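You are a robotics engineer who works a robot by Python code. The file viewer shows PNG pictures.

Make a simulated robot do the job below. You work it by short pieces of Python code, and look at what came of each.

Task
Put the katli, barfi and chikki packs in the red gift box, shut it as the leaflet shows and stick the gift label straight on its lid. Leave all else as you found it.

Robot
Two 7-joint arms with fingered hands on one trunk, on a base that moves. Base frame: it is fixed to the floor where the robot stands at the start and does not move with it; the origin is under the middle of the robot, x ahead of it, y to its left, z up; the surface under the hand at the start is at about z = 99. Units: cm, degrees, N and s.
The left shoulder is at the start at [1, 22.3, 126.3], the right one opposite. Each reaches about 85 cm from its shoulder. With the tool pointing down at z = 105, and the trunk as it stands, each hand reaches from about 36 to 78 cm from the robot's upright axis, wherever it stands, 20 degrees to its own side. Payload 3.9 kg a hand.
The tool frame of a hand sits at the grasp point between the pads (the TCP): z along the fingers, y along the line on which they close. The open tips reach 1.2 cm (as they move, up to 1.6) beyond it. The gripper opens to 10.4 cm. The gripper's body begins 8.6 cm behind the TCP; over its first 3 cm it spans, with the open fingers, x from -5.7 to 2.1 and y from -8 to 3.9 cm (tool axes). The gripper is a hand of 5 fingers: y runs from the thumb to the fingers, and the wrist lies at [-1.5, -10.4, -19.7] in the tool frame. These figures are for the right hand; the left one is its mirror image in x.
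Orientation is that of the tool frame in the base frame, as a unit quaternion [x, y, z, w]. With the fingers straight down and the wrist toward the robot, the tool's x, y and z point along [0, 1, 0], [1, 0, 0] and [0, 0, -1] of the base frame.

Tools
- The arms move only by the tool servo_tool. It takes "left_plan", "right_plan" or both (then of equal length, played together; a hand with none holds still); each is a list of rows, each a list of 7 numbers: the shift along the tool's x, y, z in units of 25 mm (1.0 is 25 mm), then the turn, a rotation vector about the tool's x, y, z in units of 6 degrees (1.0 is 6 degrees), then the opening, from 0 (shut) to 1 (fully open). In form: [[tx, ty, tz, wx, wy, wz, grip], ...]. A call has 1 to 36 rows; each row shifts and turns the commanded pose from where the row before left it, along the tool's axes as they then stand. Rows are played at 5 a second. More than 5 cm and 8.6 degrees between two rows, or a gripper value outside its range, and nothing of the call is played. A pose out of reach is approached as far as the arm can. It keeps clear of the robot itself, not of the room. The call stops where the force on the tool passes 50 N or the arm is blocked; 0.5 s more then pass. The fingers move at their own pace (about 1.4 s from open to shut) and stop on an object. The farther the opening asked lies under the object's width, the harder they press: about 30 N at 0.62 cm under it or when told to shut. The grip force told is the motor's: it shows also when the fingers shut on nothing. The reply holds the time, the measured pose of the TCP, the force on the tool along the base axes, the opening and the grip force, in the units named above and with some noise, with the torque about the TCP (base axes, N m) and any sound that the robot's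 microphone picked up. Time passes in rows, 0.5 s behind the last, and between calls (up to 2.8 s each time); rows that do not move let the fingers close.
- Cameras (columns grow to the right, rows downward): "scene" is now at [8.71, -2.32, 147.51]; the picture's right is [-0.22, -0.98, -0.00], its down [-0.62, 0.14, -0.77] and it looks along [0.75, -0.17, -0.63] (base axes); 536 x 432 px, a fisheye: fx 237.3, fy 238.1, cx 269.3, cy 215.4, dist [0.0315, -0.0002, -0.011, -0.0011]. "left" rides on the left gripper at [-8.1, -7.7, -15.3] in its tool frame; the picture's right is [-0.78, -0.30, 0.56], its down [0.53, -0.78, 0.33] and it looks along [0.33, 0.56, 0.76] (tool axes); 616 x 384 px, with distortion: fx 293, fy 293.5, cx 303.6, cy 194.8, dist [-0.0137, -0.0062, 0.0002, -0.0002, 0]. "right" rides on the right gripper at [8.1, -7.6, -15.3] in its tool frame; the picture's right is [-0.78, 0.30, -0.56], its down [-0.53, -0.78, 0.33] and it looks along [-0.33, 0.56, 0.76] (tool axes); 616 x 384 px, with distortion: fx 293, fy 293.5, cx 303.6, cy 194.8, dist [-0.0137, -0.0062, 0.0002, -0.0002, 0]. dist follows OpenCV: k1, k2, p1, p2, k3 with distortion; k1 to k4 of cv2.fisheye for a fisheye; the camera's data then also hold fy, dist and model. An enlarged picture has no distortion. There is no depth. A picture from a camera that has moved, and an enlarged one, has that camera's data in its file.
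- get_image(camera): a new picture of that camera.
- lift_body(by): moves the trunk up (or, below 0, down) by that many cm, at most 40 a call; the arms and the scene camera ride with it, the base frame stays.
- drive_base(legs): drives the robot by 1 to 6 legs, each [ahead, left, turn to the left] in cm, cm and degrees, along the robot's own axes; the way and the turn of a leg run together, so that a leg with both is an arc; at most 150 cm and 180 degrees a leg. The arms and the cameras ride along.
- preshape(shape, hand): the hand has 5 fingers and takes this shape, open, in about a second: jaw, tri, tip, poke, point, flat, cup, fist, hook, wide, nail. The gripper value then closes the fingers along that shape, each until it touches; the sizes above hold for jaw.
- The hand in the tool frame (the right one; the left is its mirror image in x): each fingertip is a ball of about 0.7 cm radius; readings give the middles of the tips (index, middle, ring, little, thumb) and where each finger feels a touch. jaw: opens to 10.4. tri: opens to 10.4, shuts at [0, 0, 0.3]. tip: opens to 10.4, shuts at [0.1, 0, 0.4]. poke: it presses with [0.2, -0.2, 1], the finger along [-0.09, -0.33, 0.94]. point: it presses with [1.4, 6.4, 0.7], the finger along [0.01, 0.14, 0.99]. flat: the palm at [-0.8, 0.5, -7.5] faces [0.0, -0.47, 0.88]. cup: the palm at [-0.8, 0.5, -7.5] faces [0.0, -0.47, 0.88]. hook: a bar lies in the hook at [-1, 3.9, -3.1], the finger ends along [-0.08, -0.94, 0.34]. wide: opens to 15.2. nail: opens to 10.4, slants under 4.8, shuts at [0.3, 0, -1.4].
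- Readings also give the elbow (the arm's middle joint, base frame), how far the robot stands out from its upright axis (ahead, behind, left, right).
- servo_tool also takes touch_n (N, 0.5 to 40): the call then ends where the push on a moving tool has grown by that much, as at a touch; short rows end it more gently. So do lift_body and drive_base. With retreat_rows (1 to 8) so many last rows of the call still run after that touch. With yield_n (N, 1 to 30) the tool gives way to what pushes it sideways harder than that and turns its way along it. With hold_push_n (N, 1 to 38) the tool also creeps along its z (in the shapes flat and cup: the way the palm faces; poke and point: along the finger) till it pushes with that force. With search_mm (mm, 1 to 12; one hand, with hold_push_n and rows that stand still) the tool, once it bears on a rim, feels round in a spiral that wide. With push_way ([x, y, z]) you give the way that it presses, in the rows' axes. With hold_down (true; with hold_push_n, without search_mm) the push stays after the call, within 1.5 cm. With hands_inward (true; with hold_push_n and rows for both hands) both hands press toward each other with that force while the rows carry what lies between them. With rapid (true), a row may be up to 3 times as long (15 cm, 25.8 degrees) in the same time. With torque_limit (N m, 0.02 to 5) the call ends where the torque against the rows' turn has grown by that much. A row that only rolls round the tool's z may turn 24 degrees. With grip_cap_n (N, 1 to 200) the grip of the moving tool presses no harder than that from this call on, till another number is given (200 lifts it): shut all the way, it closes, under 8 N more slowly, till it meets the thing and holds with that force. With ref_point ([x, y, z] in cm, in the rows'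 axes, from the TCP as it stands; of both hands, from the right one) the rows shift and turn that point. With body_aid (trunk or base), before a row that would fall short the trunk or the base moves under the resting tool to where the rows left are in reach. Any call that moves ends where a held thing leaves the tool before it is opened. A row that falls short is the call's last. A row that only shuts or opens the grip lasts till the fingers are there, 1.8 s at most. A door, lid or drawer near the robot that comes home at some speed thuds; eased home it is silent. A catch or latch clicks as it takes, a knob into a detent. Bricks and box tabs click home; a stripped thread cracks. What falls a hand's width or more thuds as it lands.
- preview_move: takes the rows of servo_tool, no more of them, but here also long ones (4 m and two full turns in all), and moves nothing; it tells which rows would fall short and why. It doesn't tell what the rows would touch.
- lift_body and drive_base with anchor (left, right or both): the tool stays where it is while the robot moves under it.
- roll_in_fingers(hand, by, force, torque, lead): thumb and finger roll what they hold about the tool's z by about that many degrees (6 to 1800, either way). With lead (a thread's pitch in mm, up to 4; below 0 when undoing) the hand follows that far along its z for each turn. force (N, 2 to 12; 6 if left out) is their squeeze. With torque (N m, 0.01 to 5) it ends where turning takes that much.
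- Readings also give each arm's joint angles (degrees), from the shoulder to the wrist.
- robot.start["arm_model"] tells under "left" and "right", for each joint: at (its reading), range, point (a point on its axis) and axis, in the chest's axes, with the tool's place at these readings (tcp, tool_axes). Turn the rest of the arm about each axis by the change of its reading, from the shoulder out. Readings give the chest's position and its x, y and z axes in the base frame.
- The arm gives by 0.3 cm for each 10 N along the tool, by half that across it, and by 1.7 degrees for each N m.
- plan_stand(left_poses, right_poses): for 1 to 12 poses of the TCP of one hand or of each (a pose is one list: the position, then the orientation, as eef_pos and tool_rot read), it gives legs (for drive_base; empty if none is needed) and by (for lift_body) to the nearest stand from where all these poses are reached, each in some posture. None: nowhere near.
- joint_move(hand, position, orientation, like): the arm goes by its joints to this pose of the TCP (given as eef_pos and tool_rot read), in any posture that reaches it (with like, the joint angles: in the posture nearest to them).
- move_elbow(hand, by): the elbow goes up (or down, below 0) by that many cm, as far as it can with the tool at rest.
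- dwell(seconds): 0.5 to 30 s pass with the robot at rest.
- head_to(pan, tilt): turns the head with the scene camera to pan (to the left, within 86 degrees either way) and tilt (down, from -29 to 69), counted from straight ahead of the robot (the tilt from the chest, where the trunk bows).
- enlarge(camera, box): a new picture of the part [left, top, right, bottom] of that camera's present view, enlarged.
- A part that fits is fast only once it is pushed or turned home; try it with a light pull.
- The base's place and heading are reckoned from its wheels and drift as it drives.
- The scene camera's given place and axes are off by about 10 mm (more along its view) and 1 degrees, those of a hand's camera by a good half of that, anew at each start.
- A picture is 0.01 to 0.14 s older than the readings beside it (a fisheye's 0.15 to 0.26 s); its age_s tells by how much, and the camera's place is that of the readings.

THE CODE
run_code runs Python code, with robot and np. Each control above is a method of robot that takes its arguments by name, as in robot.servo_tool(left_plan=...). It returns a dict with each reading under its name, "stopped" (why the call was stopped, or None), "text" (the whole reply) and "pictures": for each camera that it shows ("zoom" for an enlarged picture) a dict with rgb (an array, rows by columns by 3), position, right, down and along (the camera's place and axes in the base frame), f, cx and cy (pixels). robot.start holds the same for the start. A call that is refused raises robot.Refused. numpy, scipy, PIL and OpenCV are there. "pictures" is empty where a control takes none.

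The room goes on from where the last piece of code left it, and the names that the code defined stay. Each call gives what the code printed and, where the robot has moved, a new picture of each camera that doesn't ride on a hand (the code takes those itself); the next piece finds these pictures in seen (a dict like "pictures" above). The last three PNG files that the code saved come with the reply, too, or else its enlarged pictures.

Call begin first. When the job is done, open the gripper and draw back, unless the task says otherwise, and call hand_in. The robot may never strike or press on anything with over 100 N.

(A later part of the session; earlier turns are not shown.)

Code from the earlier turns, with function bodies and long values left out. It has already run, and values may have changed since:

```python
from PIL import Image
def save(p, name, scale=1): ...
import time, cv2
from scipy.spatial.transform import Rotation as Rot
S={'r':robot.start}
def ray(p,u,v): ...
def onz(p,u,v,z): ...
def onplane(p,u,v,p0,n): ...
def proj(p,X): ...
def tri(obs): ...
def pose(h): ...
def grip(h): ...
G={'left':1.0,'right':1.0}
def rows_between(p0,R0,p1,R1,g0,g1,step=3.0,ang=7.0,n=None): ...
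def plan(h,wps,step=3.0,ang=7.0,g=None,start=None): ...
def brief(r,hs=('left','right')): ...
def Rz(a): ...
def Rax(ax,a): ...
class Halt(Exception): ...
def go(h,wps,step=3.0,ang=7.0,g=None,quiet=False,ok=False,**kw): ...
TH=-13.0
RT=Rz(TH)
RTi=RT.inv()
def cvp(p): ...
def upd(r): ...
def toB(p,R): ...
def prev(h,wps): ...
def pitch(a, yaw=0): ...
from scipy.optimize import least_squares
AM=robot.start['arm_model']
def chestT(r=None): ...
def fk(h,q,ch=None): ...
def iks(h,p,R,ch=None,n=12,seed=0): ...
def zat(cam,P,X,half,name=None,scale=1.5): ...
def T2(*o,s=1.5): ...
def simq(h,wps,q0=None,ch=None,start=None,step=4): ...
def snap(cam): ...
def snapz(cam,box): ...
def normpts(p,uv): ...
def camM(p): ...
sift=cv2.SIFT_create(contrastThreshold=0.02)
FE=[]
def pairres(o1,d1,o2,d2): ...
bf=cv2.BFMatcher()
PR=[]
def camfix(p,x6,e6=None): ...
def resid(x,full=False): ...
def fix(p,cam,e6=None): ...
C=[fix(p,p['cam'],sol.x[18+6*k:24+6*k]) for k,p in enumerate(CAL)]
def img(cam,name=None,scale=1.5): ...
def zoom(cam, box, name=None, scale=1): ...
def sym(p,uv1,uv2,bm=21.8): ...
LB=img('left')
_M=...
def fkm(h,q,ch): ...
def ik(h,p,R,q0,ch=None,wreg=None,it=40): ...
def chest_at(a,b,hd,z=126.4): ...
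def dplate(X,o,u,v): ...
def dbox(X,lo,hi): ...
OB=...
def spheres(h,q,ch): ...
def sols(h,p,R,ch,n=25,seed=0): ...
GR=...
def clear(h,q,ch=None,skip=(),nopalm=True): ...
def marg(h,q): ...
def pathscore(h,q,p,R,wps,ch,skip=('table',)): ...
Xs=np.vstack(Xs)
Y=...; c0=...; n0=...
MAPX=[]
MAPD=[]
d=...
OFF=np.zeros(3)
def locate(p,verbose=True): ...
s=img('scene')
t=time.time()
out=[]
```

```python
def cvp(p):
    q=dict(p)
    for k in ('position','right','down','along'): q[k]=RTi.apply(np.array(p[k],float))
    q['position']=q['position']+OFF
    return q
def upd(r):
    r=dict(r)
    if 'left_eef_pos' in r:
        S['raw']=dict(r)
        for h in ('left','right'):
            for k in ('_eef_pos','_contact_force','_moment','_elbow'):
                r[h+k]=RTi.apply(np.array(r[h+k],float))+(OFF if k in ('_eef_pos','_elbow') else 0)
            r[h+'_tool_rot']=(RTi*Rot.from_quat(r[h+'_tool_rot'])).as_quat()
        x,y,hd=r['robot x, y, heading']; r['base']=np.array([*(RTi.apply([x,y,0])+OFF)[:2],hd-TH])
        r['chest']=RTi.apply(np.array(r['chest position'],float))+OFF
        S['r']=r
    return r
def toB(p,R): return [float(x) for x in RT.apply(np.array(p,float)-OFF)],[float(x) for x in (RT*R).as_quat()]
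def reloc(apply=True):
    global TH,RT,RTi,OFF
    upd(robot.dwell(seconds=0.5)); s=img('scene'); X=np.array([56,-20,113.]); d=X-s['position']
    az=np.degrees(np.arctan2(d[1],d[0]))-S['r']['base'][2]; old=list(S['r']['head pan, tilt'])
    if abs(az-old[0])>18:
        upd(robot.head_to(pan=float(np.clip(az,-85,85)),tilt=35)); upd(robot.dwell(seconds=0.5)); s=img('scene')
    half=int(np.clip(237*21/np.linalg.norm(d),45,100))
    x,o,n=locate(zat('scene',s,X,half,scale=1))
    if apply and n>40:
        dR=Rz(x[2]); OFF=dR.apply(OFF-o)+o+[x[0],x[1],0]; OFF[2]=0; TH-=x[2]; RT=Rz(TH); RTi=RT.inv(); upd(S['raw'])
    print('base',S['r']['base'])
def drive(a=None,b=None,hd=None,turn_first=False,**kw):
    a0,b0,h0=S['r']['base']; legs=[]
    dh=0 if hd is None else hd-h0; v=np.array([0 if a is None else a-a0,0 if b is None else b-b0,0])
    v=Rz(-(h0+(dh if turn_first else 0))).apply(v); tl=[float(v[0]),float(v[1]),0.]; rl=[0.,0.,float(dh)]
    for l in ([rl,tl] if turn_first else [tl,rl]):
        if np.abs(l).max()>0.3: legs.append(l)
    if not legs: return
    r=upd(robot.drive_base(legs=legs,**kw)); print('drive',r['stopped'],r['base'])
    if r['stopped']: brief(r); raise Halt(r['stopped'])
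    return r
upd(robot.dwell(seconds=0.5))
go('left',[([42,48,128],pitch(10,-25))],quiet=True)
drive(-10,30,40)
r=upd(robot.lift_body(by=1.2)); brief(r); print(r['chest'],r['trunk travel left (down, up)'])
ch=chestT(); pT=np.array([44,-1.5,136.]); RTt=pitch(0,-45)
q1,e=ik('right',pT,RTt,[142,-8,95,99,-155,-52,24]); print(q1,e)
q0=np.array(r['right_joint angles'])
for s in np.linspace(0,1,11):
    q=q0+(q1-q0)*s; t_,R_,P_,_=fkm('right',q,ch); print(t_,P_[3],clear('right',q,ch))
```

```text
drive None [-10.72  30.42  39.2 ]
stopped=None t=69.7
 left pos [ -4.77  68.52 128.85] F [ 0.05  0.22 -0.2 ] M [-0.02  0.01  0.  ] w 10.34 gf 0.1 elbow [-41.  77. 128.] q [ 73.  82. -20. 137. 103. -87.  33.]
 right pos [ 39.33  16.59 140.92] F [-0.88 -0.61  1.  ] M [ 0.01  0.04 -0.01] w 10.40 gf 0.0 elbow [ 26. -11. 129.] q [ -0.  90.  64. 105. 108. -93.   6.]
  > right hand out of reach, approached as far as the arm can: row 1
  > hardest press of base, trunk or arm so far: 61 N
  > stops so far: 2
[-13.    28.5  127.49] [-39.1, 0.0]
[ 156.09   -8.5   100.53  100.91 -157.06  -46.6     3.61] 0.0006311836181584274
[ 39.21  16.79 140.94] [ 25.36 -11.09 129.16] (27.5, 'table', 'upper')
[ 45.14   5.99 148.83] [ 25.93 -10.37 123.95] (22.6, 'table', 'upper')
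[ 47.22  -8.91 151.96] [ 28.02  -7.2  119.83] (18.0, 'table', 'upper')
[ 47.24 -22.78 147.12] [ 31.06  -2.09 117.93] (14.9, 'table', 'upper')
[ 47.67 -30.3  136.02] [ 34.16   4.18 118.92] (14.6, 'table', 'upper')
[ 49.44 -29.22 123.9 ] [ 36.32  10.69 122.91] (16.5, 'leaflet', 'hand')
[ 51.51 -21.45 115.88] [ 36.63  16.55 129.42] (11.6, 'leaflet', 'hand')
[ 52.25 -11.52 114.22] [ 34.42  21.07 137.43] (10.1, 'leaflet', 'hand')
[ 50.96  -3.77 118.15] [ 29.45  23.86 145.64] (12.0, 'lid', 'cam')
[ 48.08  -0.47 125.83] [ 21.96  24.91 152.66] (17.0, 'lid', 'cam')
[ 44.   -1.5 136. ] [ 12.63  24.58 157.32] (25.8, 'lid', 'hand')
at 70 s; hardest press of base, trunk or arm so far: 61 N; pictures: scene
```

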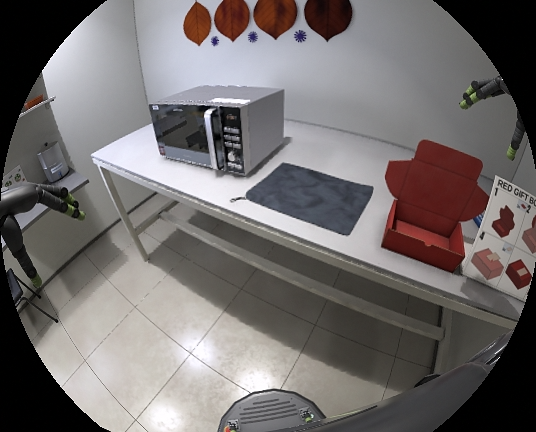

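```python
def jmove(h,q,quiet=False):
    t_,R_,P_,_=fkm(h,q,chestT()); p,o=toB(t_,Rot.from_matrix(R_))
    r=upd(robot.joint_move(hand=h,position=p,orientation=o,like=[float(x) for x in q]))
    if not quiet or r['stopped']: brief(r,(h,))
    if r['stopped']: raise Halt(r['stopped'])
    return r
def brief(r,hs=('left','right')):
    s='stopped=%s t=%.1f'%(r.get('stopped'),r.get('time_s',0))
    for h in hs:
        s+='\n %s pos %s F %s M %s w %.2f gf %.1f elbow %s q %s'%(h,np.array(r[h+'_eef_pos']),np.array(r[h+'_contact_force']),np.array(r[h+'_moment']),r[h+'_gripper_width'],r[h+'_gripper_force'],np.round(r[h+'_elbow']),np.round(r[h+'_joint angles']))
    std=('time_s','left_eef','right_eef','left_tool','right_tool','left_contact_force','right_contact_force','left_moment','right_moment','left_gripper_','right_gripper_','left_shape','right_shape','left_fingertips','right_fingertips','left_joint','right_joint','left_elbow','right_elbow','trunk travel','robot x','stands out','chest ','head pan','hardest press of base, trunk or arm so far: 61','stops so far','right joints allow','left joints allow')
    for l in r['text'].split('\n'):
        if l.strip() and not l.startswith(std) and l!=r.get('stopped'): s+='\n  > '+l
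    print(s)
for s in (0.2,0.45,0.7,1.0):
    q=q0+(q1-q0)*s; print(np.round(q)); jmove('right',q)
```

```text
[ 31.  70.  71. 104.  55. -84.   5.]
stopped=None t=76.5
 right pos [ 47.23  -8.99 151.92] F [ 0.06 -0.7  -0.2 ] M [-0.01  0.03  0.  ] w 10.40 gf 0.0 elbow [ 14.  12. 159.] q [ 168.   10.   80.  105.  -56.  -82. -100.]
[ 70.  45.  80. 103. -11. -72.   5.]
stopped=None t=79.5
 right pos [ 48.33 -31.03 129.82] F [ 0.74 -0.55 -1.1 ] M [-0.02  0.01  0.  ] w 10.40 gf 0.1 elbow [ 35.  10. 138.] q [114.  39.  79. 104. -23. -62. -32.]
[109.  21.  90. 102. -78. -61.   4.]
stopped=None t=82.1
 right pos [ 52.06 -11.58 114.36] F [-0.27  1.17  1.1 ] M [-0.07  0.01 -0.08] w 10.35 gf 0.1 elbow [ 35.  21. 137.] q [107.  21.  88. 103. -77. -63.   4.]
  > right_touch: [[0.96, 6.5, 0.7], -, -, -, -]
[ 156.   -9.  101.  101. -157.  -47.    4.]
stopped=None t=84.3
 right pos [ 43.93  -1.6  136.14] F [ 0.56  0.23 -0.5 ] M [-0.01  0.01 -0.02] w 10.19 gf 0.0 elbow [ 27.  31. 143.] q [ 116.   -0.   58.  101. -106.  -81.  -29.]
at 84 s; hardest press of base, trunk or arm so far: 61 N; pictures: scene
```

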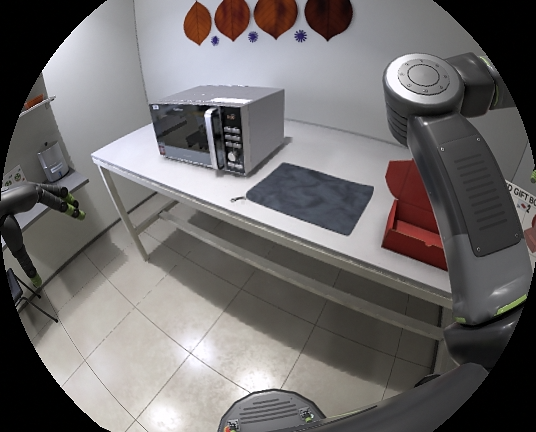

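```python
def spheres(h,q,ch):
    t,R,P,axs=fkm(h,q,ch); m=np.array([1,1,1.]) if h=='right' else np.array([-1,1,1.]); out=[]
    for s in np.linspace(0,1,5): out.append(('upper',P[1]+(P[3]-P[1])*s,6.5))
    for s in np.linspace(0.15,0.9,8): out.append(('fore',P[3]+(P[5]-P[3])*s,5.0))
    for s in (-2,2): out.append(('wrist',P[5]+axs[5]*s,4.8))
    out+= [('hand',P[6],4.8),('hand',t+R@(m*[-1.7,-4,-11]),4.6),('cam',t+R@(m*[8.1,-7.6,-15.3]),3.2),('palm',t+R@(m*[-1.7,1,-7.5]),4.0)]
    for f in np.array(S['r'][h+'_fingertips']):
        out.append(('tip',t+R@f,0.9)); out.append(('finger',t+R@(f*[1,1,0]+[0,0,-3]),1.4))
    return out
def clear(h,q,ch=None,skip=(),nopalm=False,parts=None):
    sp=[s for s in spheres(h,q,ch or chestT()) if not(nopalm and s[0] in('palm','tip','finger'))]
    X=np.array([s[1] for s in sp]); r=np.array([s[2] for s in sp]); best=(99,'','')
    for k,f in OB.items():
        if k in skip: continue
        d=f(X)-r; i=d.argmin()
        if d[i]<best[0]: best=(round(float(d[i]),1),k,sp[i][0])
    return best
r=upd(robot.move_elbow(hand='right',by=10)); brief(r,('right',))
upd(robot.head_to(pan=-60,tilt=30)); upd(robot.dwell(seconds=0.5))
s=img('scene'); z=zat('scene',s,[56,-5,110],95,None); x,o,n=locate(z)
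def overlay(p,X,name,scale=2,lines=None):
    im=cv2.resize(np.asarray(p['rgb']).astype(np.uint8),None,fx=scale,fy=scale,interpolation=cv2.INTER_CUBIC)
    uv=(proj(p,X)+0.5)*scale-0.5
    for u,v in uv: cv2.circle(im,(int(round(u)),int(round(v))),3,(0,255,255),1,cv2.LINE_AA)
    for i,j in (lines or []): cv2.line(im,tuple(int(round(x)) for x in uv[i]),tuple(int(round(x)) for x in uv[j]),(0,255,0),1,cv2.LINE_AA)
    Image.fromarray(im).save(name)
REF=np.array([[48.6,27.6,99],[48.35,3.8,99],[48.39,3.75,106.3],[63.7,3.75,106.4],[63.5,27.5,106.8],[63.83,4.88,121.29],[63.97,32.8,118.47],[64.13,.2,125.42],[49.34,.88,99.24],[61.54,-42.55,124.95],[46.63,-41.56,98.8],[40.9,8,99],[40.9,-15,99],[40.9,-41.5,99]])
overlay(z,Rz(-x[2]).apply(REF-o-[x[0],x[1],x[3]])+o,'a.png')
```

```text
stopped=None t=85.6
 right pos [ 43.8   -1.72 136.19] F [-0.07 -0.12 -0.4 ] M [0.01 0.03 0.03] w 10.19 gf 0.2 elbow [ 18.  29. 153.] q [ 140.   -9.   82.  101. -132.  -57.  -15.]
locate: n 238 inl 149 med 0.29 dx,dy,dhead,dz [ 0.21 -0.17  1.07 -0.07]
at 88 s; hardest press of base, trunk or arm so far: 61 N; pictures: scene, a.png
```

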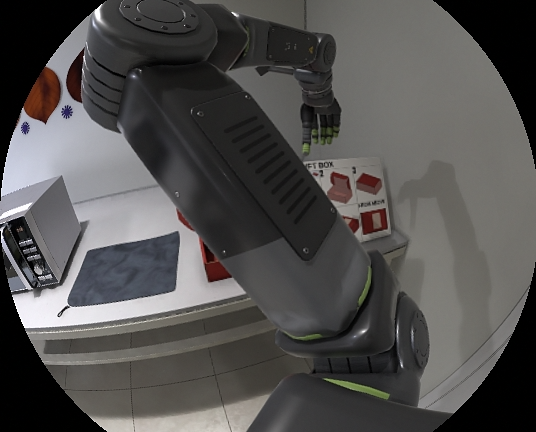

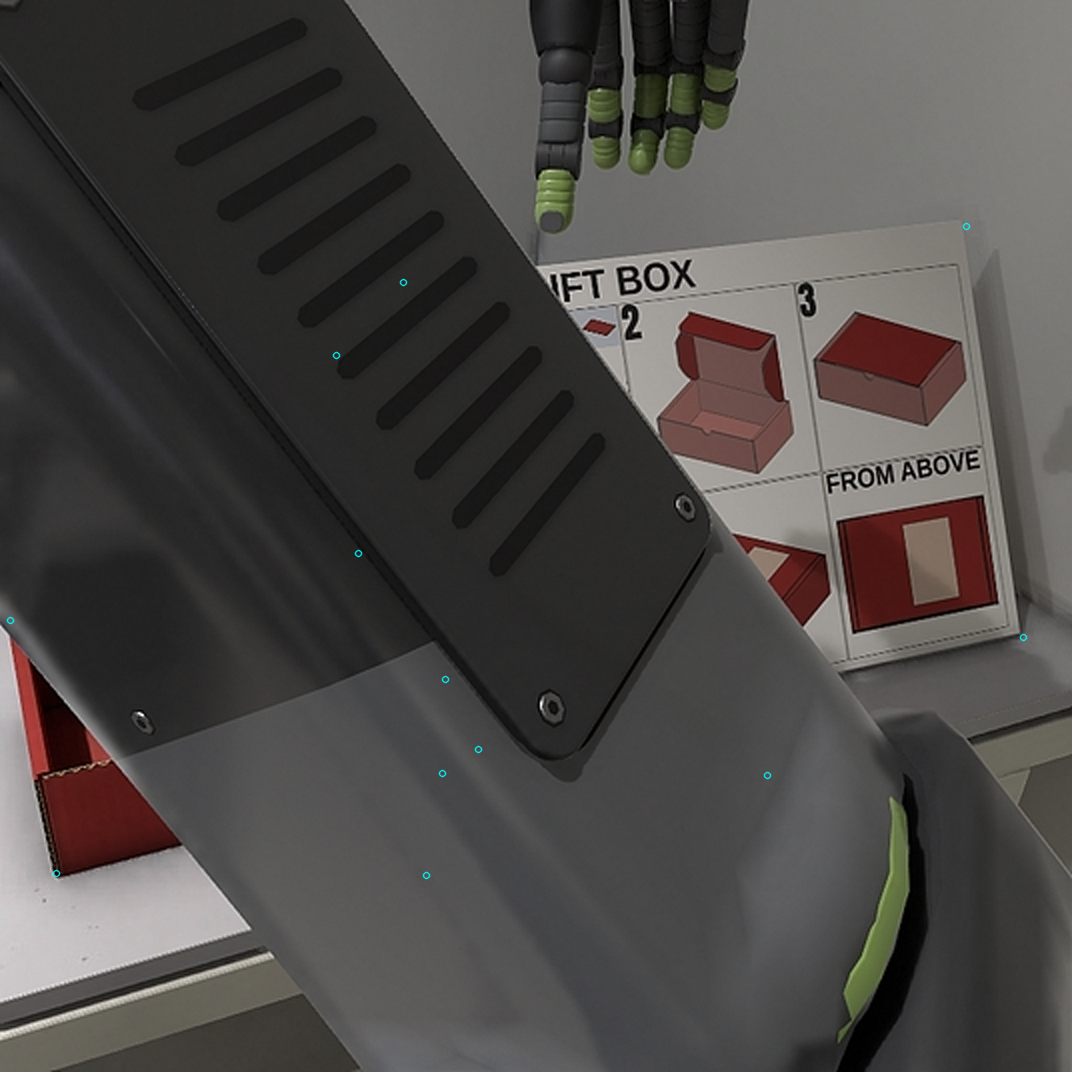

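```python
def applyloc(x,o):
    global TH,RT,RTi,OFF
    dR=Rz(x[2]); OFF=dR.apply(OFF-o)+o+[x[0],x[1],0]; OFF[2]=0; TH-=x[2]; RT=Rz(TH); RTi=RT.inv(); upd(S['raw']); print('base',S['r']['base'])
applyloc(x,o)
def check(h,wps,skip=(),nopalm=False,show=True):
    ch=chestT(); o=simq(h,wps,step=3)
    cs=[clear(h,x[0],ch,skip,nopalm) for x in o]; c=min(cs); m=min(marg(h,x[0]) for x in o); e=max(x[1] for x in o)
    if show: print('check',h,'clear',c,'margin',round(m),'err',round(e,2),'q end',np.round(o[-1][0]),'elbow',np.round(fkm(h,o[-1][0],ch)[2][3]))
    return c[0],m,e
def sgo(h,wps,minc=1.0,seg=8,skip=(),nopalm=False,quiet=False,**kw):
    # goes in short segments and checks the rest of the way from the measured posture each time
    p,R=pose(h); segs=[]
    for w in wps:
        p1=np.array(w[0],float) if w[0] is not None else p; R1=w[1] if w[1] is not None else R; rv=(R.inv()*R1).as_rotvec()
        n=max(1,int(np.ceil(max(np.linalg.norm(p1-p)/seg,np.degrees(np.linalg.norm(rv))/(seg*3)))))
        segs+=[(p+(p1-p)*i/n,R*Rot.from_rotvec(rv*i/n)) for i in range(1,n+1)]; p,R=p1,R1
    for i,sg in enumerate(segs):
        c,m,e=check(h,segs[i:] if i==0 else segs[i:i+2],skip,nopalm,show=(i==0 and not quiet))
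        if c<minc or e>0.6:
            check(h,segs[i:],skip,nopalm); raise Halt('unsafe at seg %d'%i)
        r=go(h,[sg],quiet=True,**kw)
        if r['stopped']: return r
        if np.linalg.norm(pose(h)[0]-sg[0])>1.2: brief(r,(h,)); raise Halt('fell short')
    if not quiet: brief(r,(h,))
    return r
def checkdrive(a,b,hd,hs=('left','right')):
    a0,b0,h0=S['r']['base']; z=S['r']['chest'][2]; out=[]
    for h in hs:
        cs=[clear(h,S['r'][h+'_joint angles'],chest_at(a0+(a-a0)*s,b0+(b-b0)*s,h0+(hd-h0)*s,z)) for s in np.linspace(0,1,15)]; out.append(min(cs))
    print('drive clearance',out); return min(out)[0]
sgo('right',[([43,0,137],pitch(0,-55))])
if checkdrive(20,20,40)>3: drive(20,20,40)
p=img('right','a.png')
```

```text
base [-10.57  30.09  40.27]
check right clear (17.7, 'leaflet', 'tip') margin 12 err 0.0 q end [ 134.  -11.   78.  101. -135.  -62.   -4.] elbow [ 19.  32. 151.]
stopped=None t=88.5
 right pos [ 42.97   0.16 136.99] F [-0.22 -0.36  0.7 ] M [ 0.01 -0.02  0.  ] w 10.19 gf 0.0 elbow [ 21.  33. 149.] q [ 130.  -11.   72.  101. -130.  -66.   -7.]
drive clearance [(29.4, 'mw', 'tip'), (10.1, 'leaflet', 'tip')]
drive None [20.74 20.03 40.07]
at 91 s; hardest press of base, trunk or arm so far: 61 N; pictures: scene, a.png
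```

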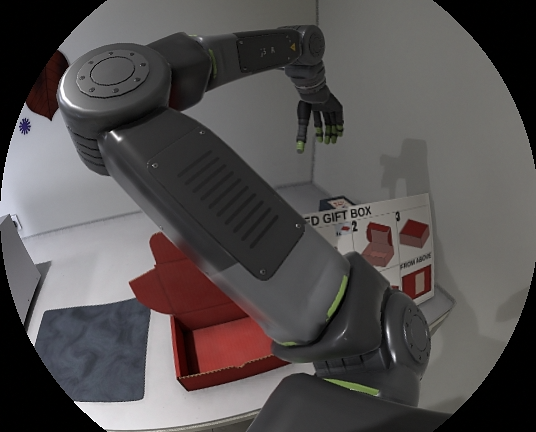

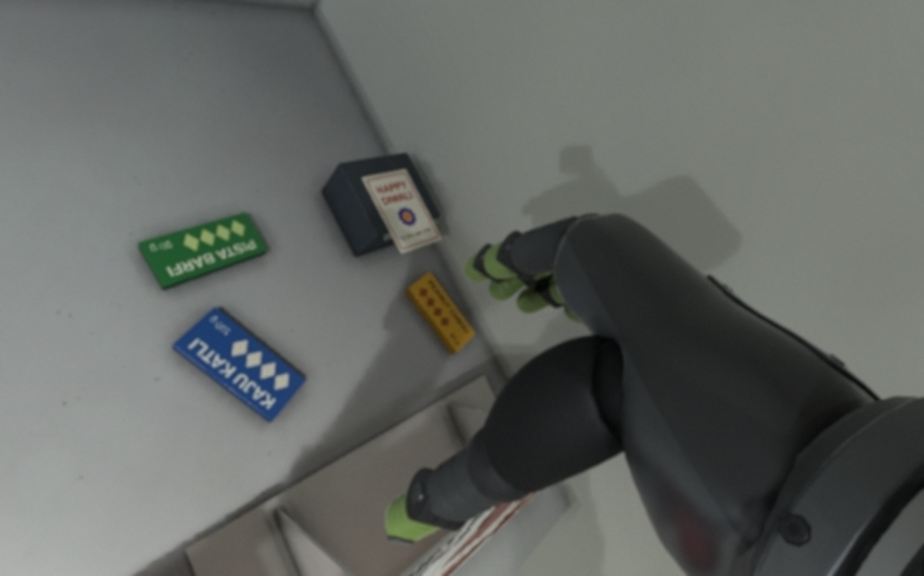

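```python
OB['easel']=lambda X:np.minimum(dbox(X,[55,-42,99],[68.5,0,100]),dplate(X,np.array([68,0,99.5]),np.array([-2.6,-42,0]),np.array([-8.5,0,17]))-0.5)
drive(25.5,20,40)
KAT=np.array([[86.76,-6.35,100.7],[89.02,-11.48,100.7],[77.43,-16.82,100.7],[75.11,-11.52,100.7]])
BAR=np.array([[98.52,-7.52,100.5],[98.98,-19.33,100.5],[94.13,-19.86,100.5],[93.56,-7.85,100.5]])
CHI=np.array([[82.79,-36.21,100.3],[83.7,-41.,100.3],[72.05,-43.52,100.3],[71.1,-38.8,100.3]])
LAB=np.array([[97.78,-33.12,106.65],[97.8,-40.74,106.65],[86.45,-40.82,106.65],[86.38,-33.12,106.65]])
sgo('right',[([82.1,-11.5,133],pitch(0,-66))])
check('right',[([82.1,-11.5,100.5],pitch(0,-66))],skip=('table',))
r=upd(robot.move_elbow(hand='right',by=4)); brief(r,('right',))
check('right',[([82.1,-11.5,100.5],pitch(0,-66))],skip=('table',))
P=img('right'); overlay(P,np.vstack([KAT,BAR,CHI,LAB]),'a.png')
```

```text
drive None [25.35 19.64 40.47]
check right clear (8.3, 'lid', 'upper') margin 15 err 0.0 q end [ 121.   -6.   74.   99. -128.  -65.    6.] elbow [ 61.  22. 145.]
stopped=None t=93.7
 right pos [ 81.94 -11.54 132.94] F [-0.24  0.15  0.  ] M [-0.01 -0.05 -0.02] w 10.19 gf 0.2 elbow [ 62.  22. 143.] q [ 117.   -5.   69.   99. -123.  -69.    2.]
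check right clear (-5.2, 'lid', 'upper') margin 17 err 0.0 q end [ 91.  -4. 105. 115. -79. -39.  -8.] elbow [ 65.  25. 128.]
stopped=None t=94.6
 right pos [ 81.7  -11.44 133.04] F [-0.32  0.44 -0.6 ] M [0.   0.   0.02] w 10.19 gf 0.1 elbow [ 59.  22. 147.] q [ 126.   -7.   78.   99. -133.  -62.    8.]
check right clear (0.7, 'lid', 'upper') margin 15 err 0.01 q end [108.   3. 119. 115. -86. -20. -13.] elbow [ 67.  21. 137.]
at 95 s; hardest press of base, trunk or arm so far: 61 N; pictures: scene, a.png
```

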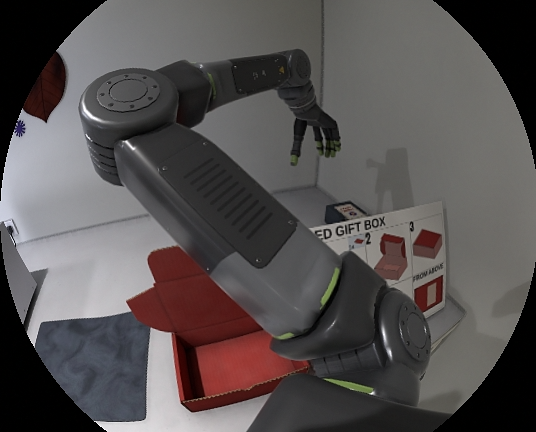

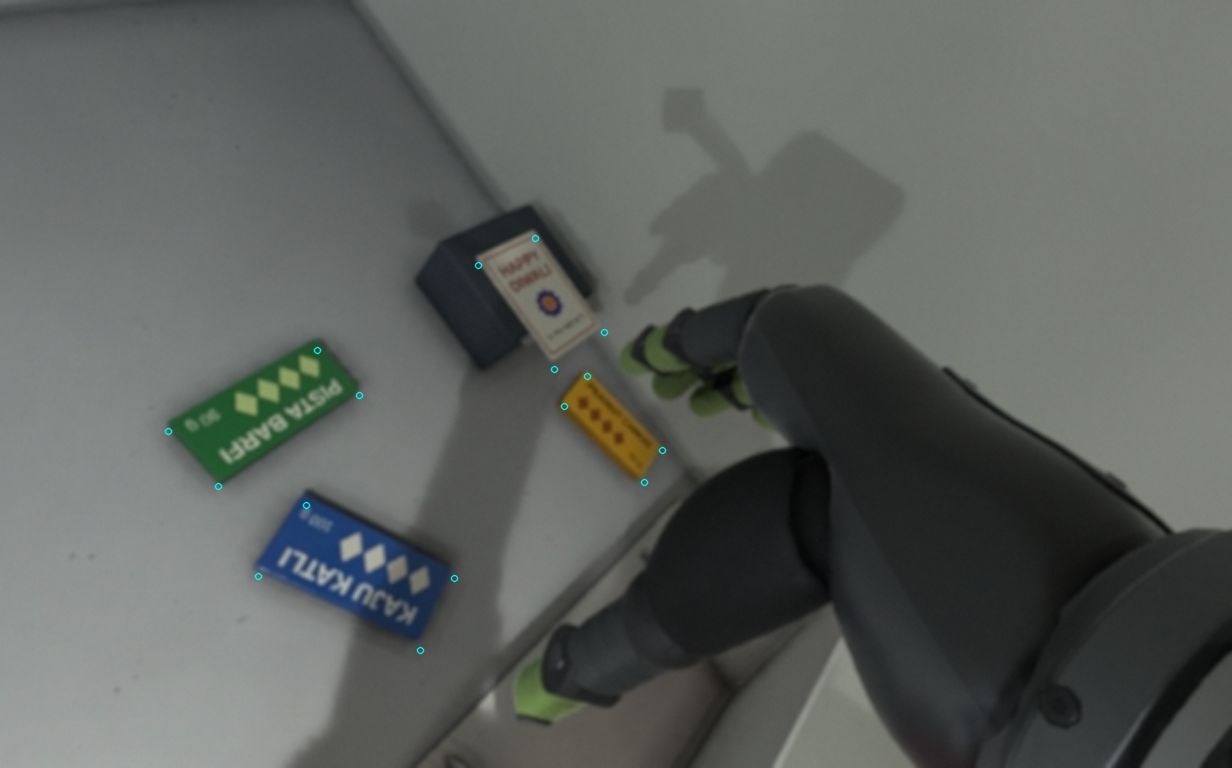

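```python
def locpts(p,X,uv,s=2,apply=True):
    X=np.array(X,float); A=normpts(p,(np.array(uv,float)+0.5)/s-0.5)@camM(p).T; o=p['position']
    def res(x):
        v=Rz(-x[2]).apply(X-o-[x[0],x[1],0]); return np.r_[(v/np.linalg.norm(v,axis=1)[:,None]-A).ravel()*300,x[2]*0.5]
    so=least_squares(res,np.zeros(3),loss='soft_l1'); print('locpts',so.x,'err px',np.linalg.norm(so.fun[:-1].reshape(-1,3),axis=1))
    if apply: applyloc(so.x,o)
    return so.x
locpts(P,np.vstack([LAB,CHI,BAR[[0,1,3]],KAT[[0,3]]]),[(476,257),(534,229),(600,323),(552,360),(561,400),(585,371),(661,446),(641,478),(166,420),(318,338),(217,481),(255,566),(417,640)])
r=upd(robot.move_elbow(hand='right',by=6)); brief(r,('right',))
check('right',[([82.1,-11.5,100.5],pitch(0,-66))],skip=('table',))
```

```text
locpts [-0.77  0.27  0.17] err px [0.41 1.04 1.68 0.93 0.49 0.29 1.05 1.23 0.16 1.85 2.71 0.3  0.1 ]
base [24.48 19.73 40.64]
stopped=None t=95.6
 right pos [ 81.01 -11.21 133.05] F [-0.63  0.46 -0.2 ] M [ 0.01 -0.01 -0.03] w 10.19 gf 0.2 elbow [ 54.  19. 153.] q [ 141.   -8.   94.   99. -154.  -52.   24.]
check right clear (3.3, 'lid', 'fore') margin 12 err 0.0 q end [ 122.   13.  129.  113. -134.   -3.   24.] elbow [ 66.  14. 143.]
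at 96 s; hardest press of base, trunk or arm so far: 61 N; pictures: scene
```

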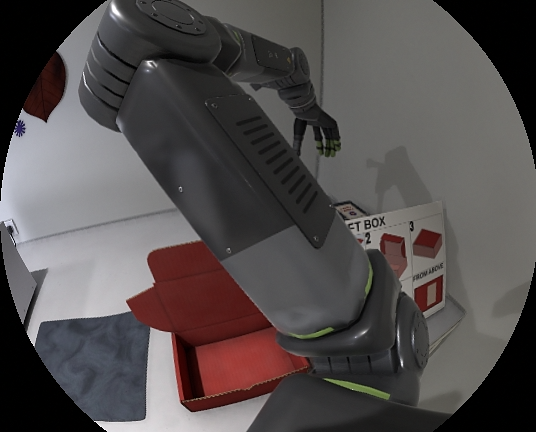

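```python
def descend(h,p,R,zs,want=3.5,final=None,g=None):
    for z in zs:
        sgo(h,[([p[0],p[1],z],R)],skip=('table',),quiet=True,g=g,minc=1.0)
        c,m,e=check(h,[(final or [p[0],p[1],100.5],R)],skip=('table',),nopalm=True)
        if c<want and m>6:
            r=upd(robot.move_elbow(hand=h,by=2)); print(' elbow up ->',np.round(r[h+'_elbow'],1),np.round(r[h+'_joint angles']),r['stopped'])
    brief(S['r'],(h,))
kc=KAT.mean(0); Rk=pitch(0,-65.5)
descend('right',kc,Rk,[127,121,115,109],want=3.0,g=0.82)
P=img('right'); overlay(P,np.vstack([KAT,BAR,CHI,LAB]),'a.png')
```

```text
check right clear (3.3, 'lid', 'fore') margin 16 err 0.0 q end [ 122.   14.  129.  113. -135.   -2.   24.] elbow [ 66.  14. 143.]
check right clear (3.3, 'lid', 'fore') margin 17 err 0.0 q end [ 122.   14.  129.  113. -138.   -2.   27.] elbow [ 66.  14. 143.]
check right clear (3.3, 'lid', 'fore') margin 18 err 0.0 q end [ 122.   14.  129.  113. -133.   -2.   23.] elbow [ 66.  14. 143.]
check right clear (3.3, 'lid', 'fore') margin 18 err 0.0 q end [ 122.   14.  129.  113. -131.   -2.   21.] elbow [ 66.  14. 143.]
stopped=None t=99.8
 right pos [ 82.06 -11.53 109.05] F [ 0.12 -0.48  0.  ] M [ 0.   -0.01  0.03] w 8.28 gf 0.0 elbow [ 62.  17. 147.] q [ 128.    4.  117.  115. -135.  -15.   20.]
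at 100 s; hardest press of base, trunk or arm so far: 61 N; pictures: scene, a.png
```

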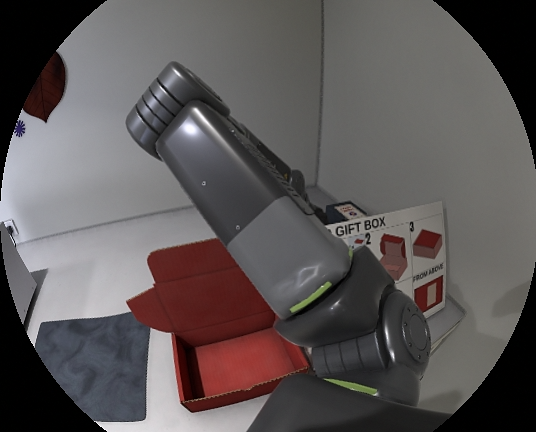

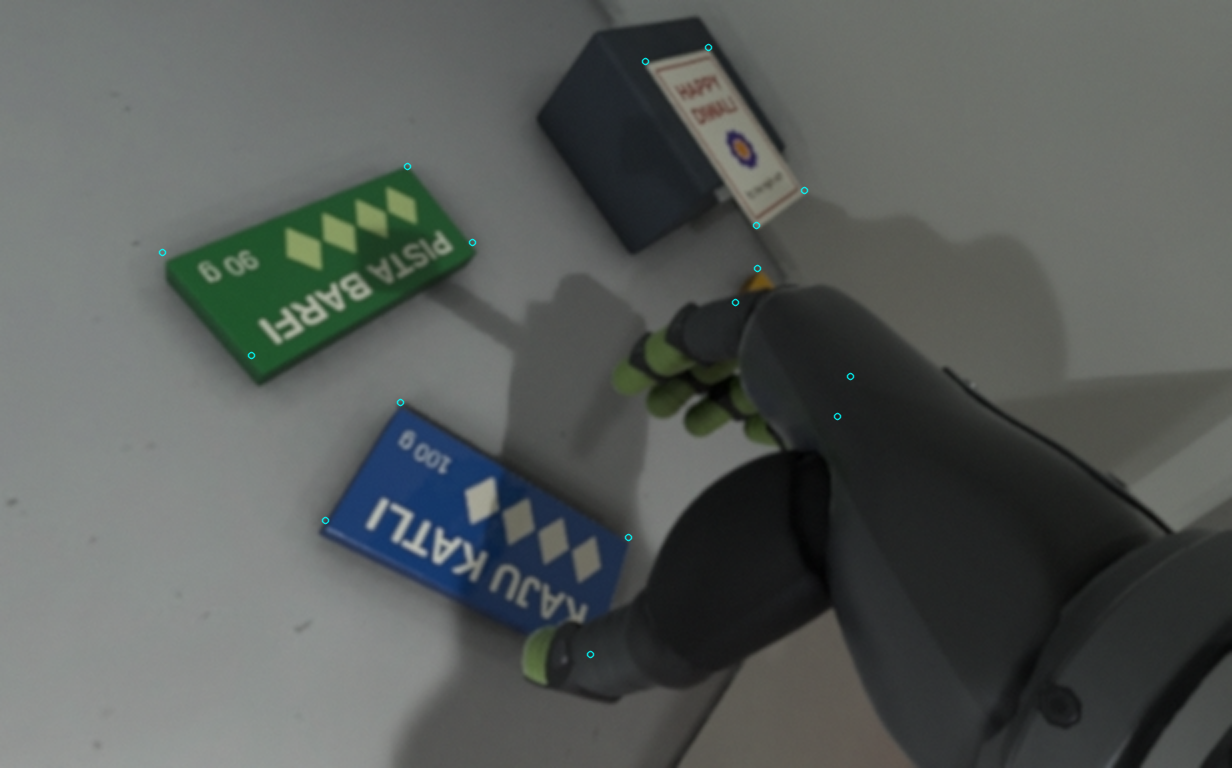

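```python
print(S['r']['right_fingertips'])
gp=kc+Rk.apply([0.4,0,0])
sgo('right',[([gp[0],gp[1],103],Rk)],skip=('table',),quiet=True)
r=go('right',[([gp[0],gp[1],99.8],Rk)],step=0.25,touch_n=2.5,ok=True)
print(r['right_fingertips'])
P=img('right'); overlay(P,np.vstack([KAT,BAR]),'a.png')
```

```text
[[0.58, 4.96, 0.43], [-1.09, 5.05, 0.41], [-2.75, 5.05, -0.06], [-4.31, 5.11, -1.61], [0.09, -5.03, 0.23]]
stopped=stopped in row 13 (right hand): the force on the tool changed by as much as was asked; the commanded pose now lies on the row's line, as far along as the tool got t=104.0
 right pos [ 82.43 -11.34 100.11] F [-0.85  0.51  1.2 ] M [-0.05 -0.03 -0.02] w 8.22 gf 0.0 elbow [ 67.  14. 143.] q [ 121.   13.  129.  113. -129.   -2.   19.]
  > right_touch: [-, [-0.7, 5.09, 1.18], -, -, -]
[[0.58, 4.96, 0.43], [-1.09, 5.05, 0.41], [-2.75, 5.05, -0.06], [-4.31, 5.11, -1.61], [0.09, -5.03, 0.23]]
at 104 s; hardest press of base, trunk or arm so far: 61 N; pictures: scene, a.png
```

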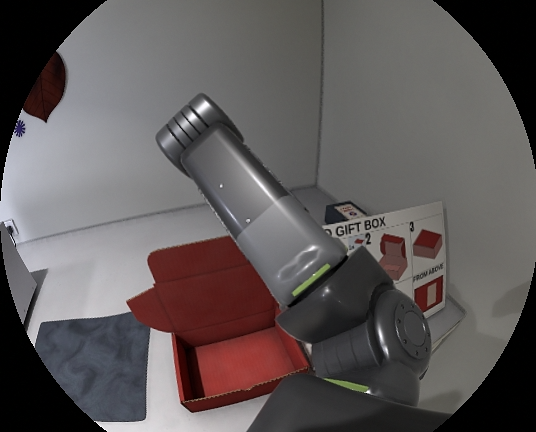

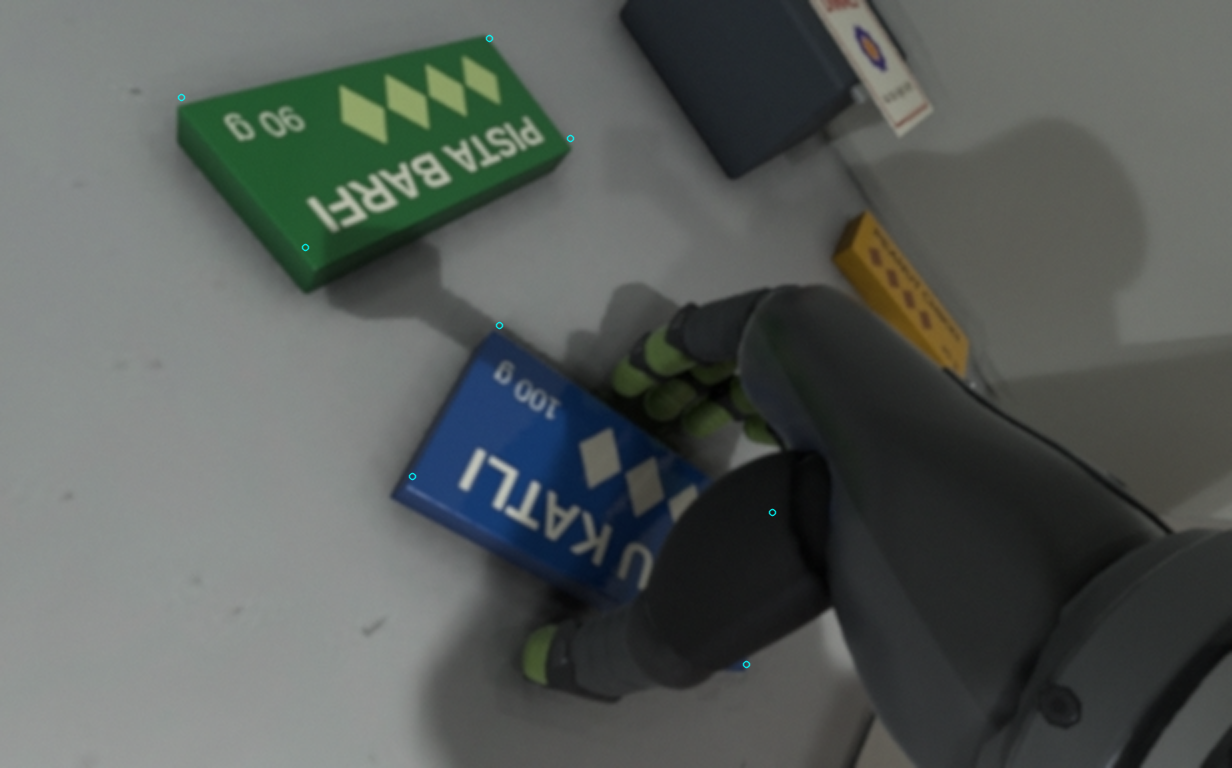

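```python
def setgrip(h,g,n=2,**kw):
    G[h]=g; r=upd(robot.servo_tool(**{h+'_plan':[[0,0,0,0,0,0,float(g)]]*n},**kw)); brief(r,(h,)); return r
go('right',[([gp[0],gp[1],100.33],Rk)],quiet=True)
r=setgrip('right',0.4,n=4,grip_cap_n=12); print(r['right_fingertips'])
r=go('right',[([gp[0],gp[1],104],Rk)],step=0.8)
P=img('right','a.png')
```

```text
stopped=None t=106.3
 right pos [ 82.43 -11.3  100.25] F [ 1.   -0.26 -0.2 ] M [ 0.04  0.02 -0.01] w 5.23 gf 11.9 elbow [ 67.  14. 143.] q [ 121.   13.  129.  113. -129.   -3.   19.]
  > left_mean force: [0.02, 0.27, 0.07]
  > right_mean force: [0.03, -0.18, 0.2]
  > right_touch: [[0.58, 3.04, 0.42], [-1.1, 3.01, 0.44], [-2.83, 2.85, 0.02], -, [0.12, -2.92, 0.29]]
[[0.59, 3.44, 0.45], [-1.16, 3.38, 0.43], [-2.8, 3.45, 0.03], [-4.26, 3.13, -1.17], [0.13, -3.43, 0.38]]
stopped=None t=107.7
 right pos [ 82.34 -11.49 104.18] F [-0.22  0.87 -1.3 ] M [ 0.   -0.04 -0.02] w 5.21 gf 12.3 elbow [ 65.  16. 144.] q [ 124.    8.  123.  114. -129.   -8.   18.]
  > right_touch: [[0.59, 2.89, 0.45], [-1.14, 2.91, 0.38], [-2.65, 2.92, -0.08], -, [-0.04, -2.96, 0.3]]
at 108 s; hardest press of base, trunk or arm so far: 61 N; pictures: scene, a.png
```

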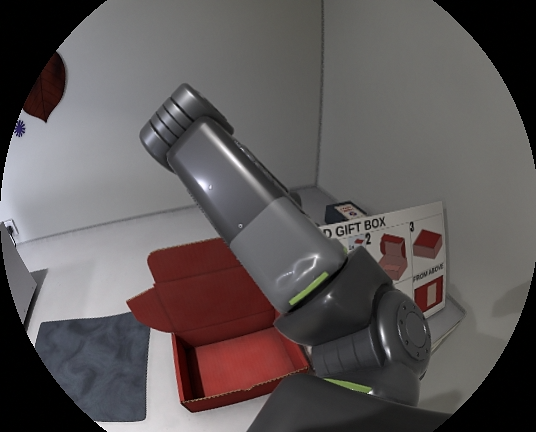

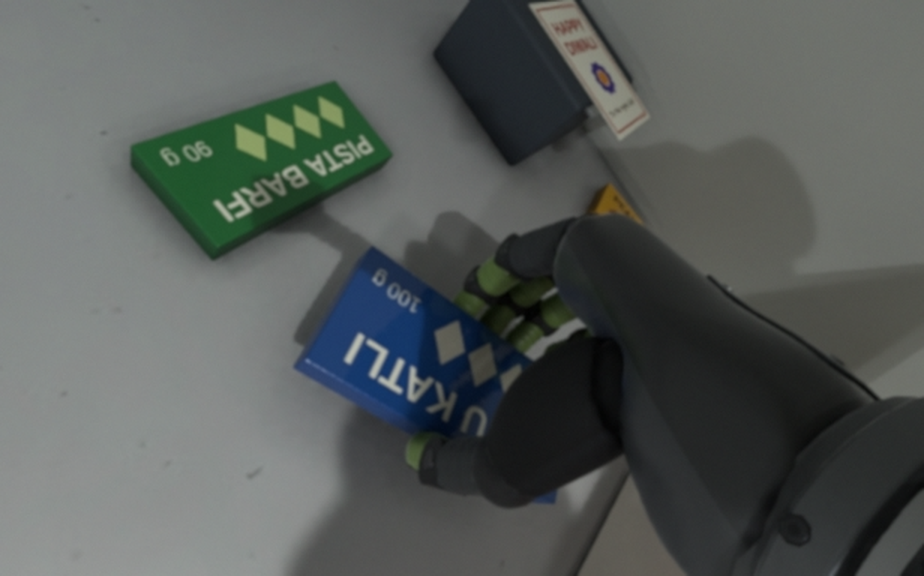

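```python
sgo('right',[([gp[0],gp[1],135],Rk)],skip=('table',))
sgo('right',[([82,-5,135],pitch(0,-25))])
if checkdrive(-5,32,40)>3: drive(-5,32,40)
sgo('right',[([54,15.6,130],pitch(0,0))])
P=img('right'); x,o,n=locate(P)
overlay(P,REF,'a.png')
```

```text
check right clear (4.5, 'lid', 'fore') margin 14 err 0.0 q end [ 137.   -6.   90.   93. -150.  -58.   21.] elbow [ 55.  19. 152.]
stopped=None t=112.3
 right pos [ 82.32 -11.49 134.88] F [-0.15  0.17 -1.3 ] M [0.02 0.   0.02] w 5.16 gf 12.0 elbow [ 54.  17. 154.] q [ 145.   -6.   98.   94. -161.  -54.   29.]
  > right_touch: [[0.64, 2.91, 0.43], [-1.01, 3.01, 0.35], [-2.81, 2.81, -0.05], -, [-0.08, -2.93, 0.26]]
check right clear (15.2, 'lid', 'upper') margin 2 err 0.0 q end [ 165.   -7.  115.  103. -162.  -41.   -3.] elbow [ 45.  11. 159.]
stopped=None t=114.7
 right pos [ 81.96  -4.94 134.94] F [-0.44  0.1  -0.4 ] M [-0.04  0.03 -0.01] w 5.16 gf 12.3 elbow [ 45.  11. 159.] q [ 165.   -8.  115.  103. -161.  -41.   -3.]
  > right_touch: [[0.66, 2.96, 0.44], [-1.0, 2.92, 0.39], [-2.79, 2.89, -0.01], -, [-0.01, -2.96, 0.3]]
drive clearance [(26.3, 'mw', 'tip'), (6.0, 'lid', 'tip')]
drive None [-5.42 32.61 40.24]
check right clear (5.1, 'lid', 'tip') margin 2 err 0.0 q end [ 168.   -1.  130.  107. -153.  -32.  -25.] elbow [ 16.  21. 160.]
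stopped=None t=119.4
 right pos [ 54.23  15.63 129.95] F [-0.8 -0.1 -1.4] M [-0.02 -0.   -0.03] w 5.13 gf 11.7 elbow [ 16.  20. 159.] q [ 169.   -1.  130.  106. -156.  -32.  -22.]
  > right_touch: [[0.55, 2.86, 0.41], [-1.06, 2.95, 0.44], [-2.72, 2.75, 0.08], -, [0.07, -2.97, 0.25]]
locate: n 3 inl 3 med 0.28 dx,dy,dhead,dz [-9.27 12.35  7.61 13.79]
at 119 s; hardest press of base, trunk or arm so far: 61 N; pictures: scene, a.png
```

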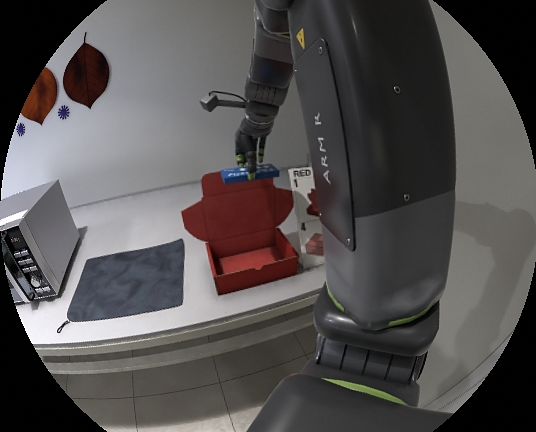

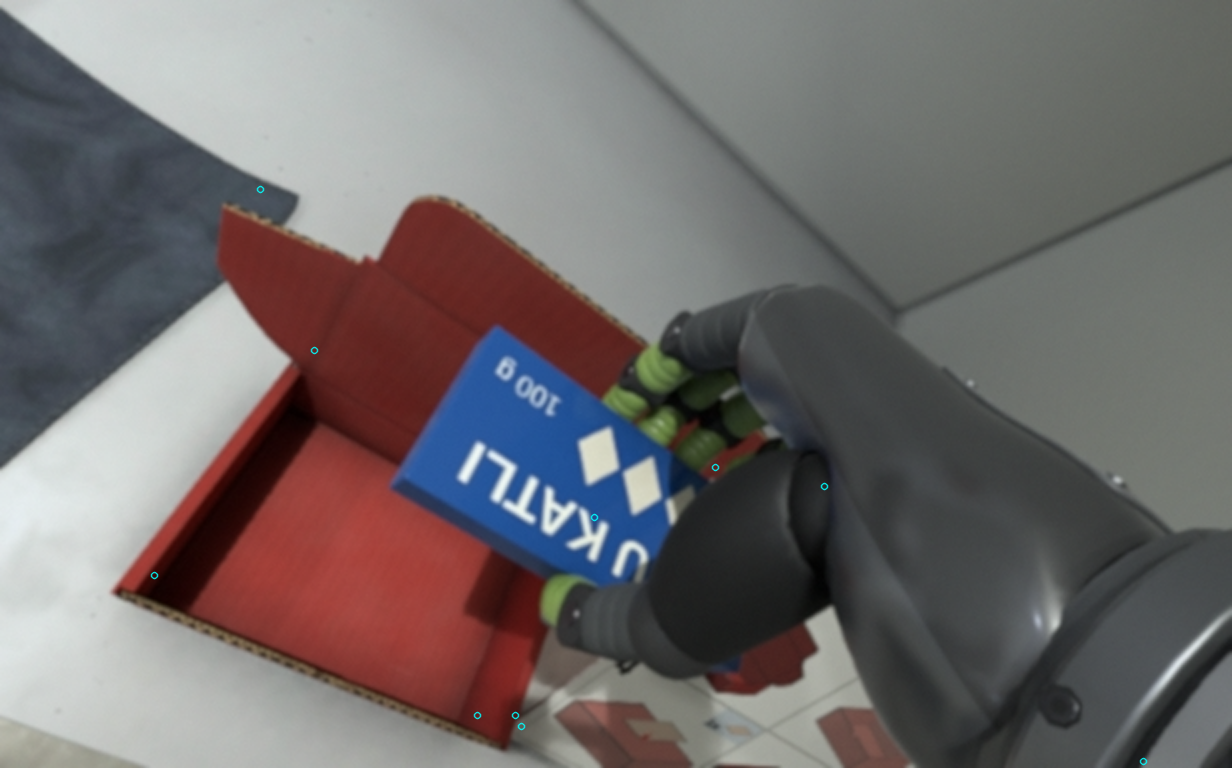

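```python
BX=np.array([[63.8,32.81,118.47],[63.6,32.83,113.2],[63.5,27.55,106.7],[48.55,27.7,106.4],[48.39,3.71,106.3]])
locpts(P,BX,[(223,205),(218,265),(293,362),(113,591),(506,750)])
OB['boxwalls']=lambda X:np.minimum.reduce([dbox(X,[48.4,3.7,99],[48.9,27.7,106.5]),dbox(X,[48.4,3.7,99],[63.7,4.7,106.5]),dbox(X,[48.4,26.7,99],[63.7,27.7,106.5]),dbox(X,[63.3,3.7,99],[63.8,27.7,106.5])])
pl=np.array([56.8,16.0,0]); R0=pitch(0,0)
sgo('right',[([56,16,122],R0),([pl[0],pl[1],109],R0)],skip=('table',))
P=img('right'); overlay(P,BX,'a.png'); 
zat('scene',img('scene'),[56,15,105],55,'b.png',1.5)
```

```text
locpts [ 1.61 -0.47 -0.14] err px [0.63 0.91 1.5  0.79 0.04]
base [-3.78 32.27 40.1 ]
check right clear (1.5, 'lid', 'palm') margin 2 err 0.01 q end [ 158.   25.  145.  119. -156.    9.  -28.] elbow [ 30.  12. 154.]
stopped=None t=122.7
 right pos [ 57.    16.06 108.84] F [-0.22  0.05 -0.6 ] M [ 0.02  0.   -0.01] w 5.13 gf 11.8 elbow [ 30.  10. 154.] q [ 160.   28.  147.  119. -138.   11.  -49.]
  > right_touch: [[0.65, 2.85, 0.44], [-1.13, 2.88, 0.43], [-2.72, 2.83, 0.05], -, [-0.04, -2.87, 0.34]]
at 123 s; hardest press of base, trunk or arm so far: 61 N; pictures: scene, a.png, b.png
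```

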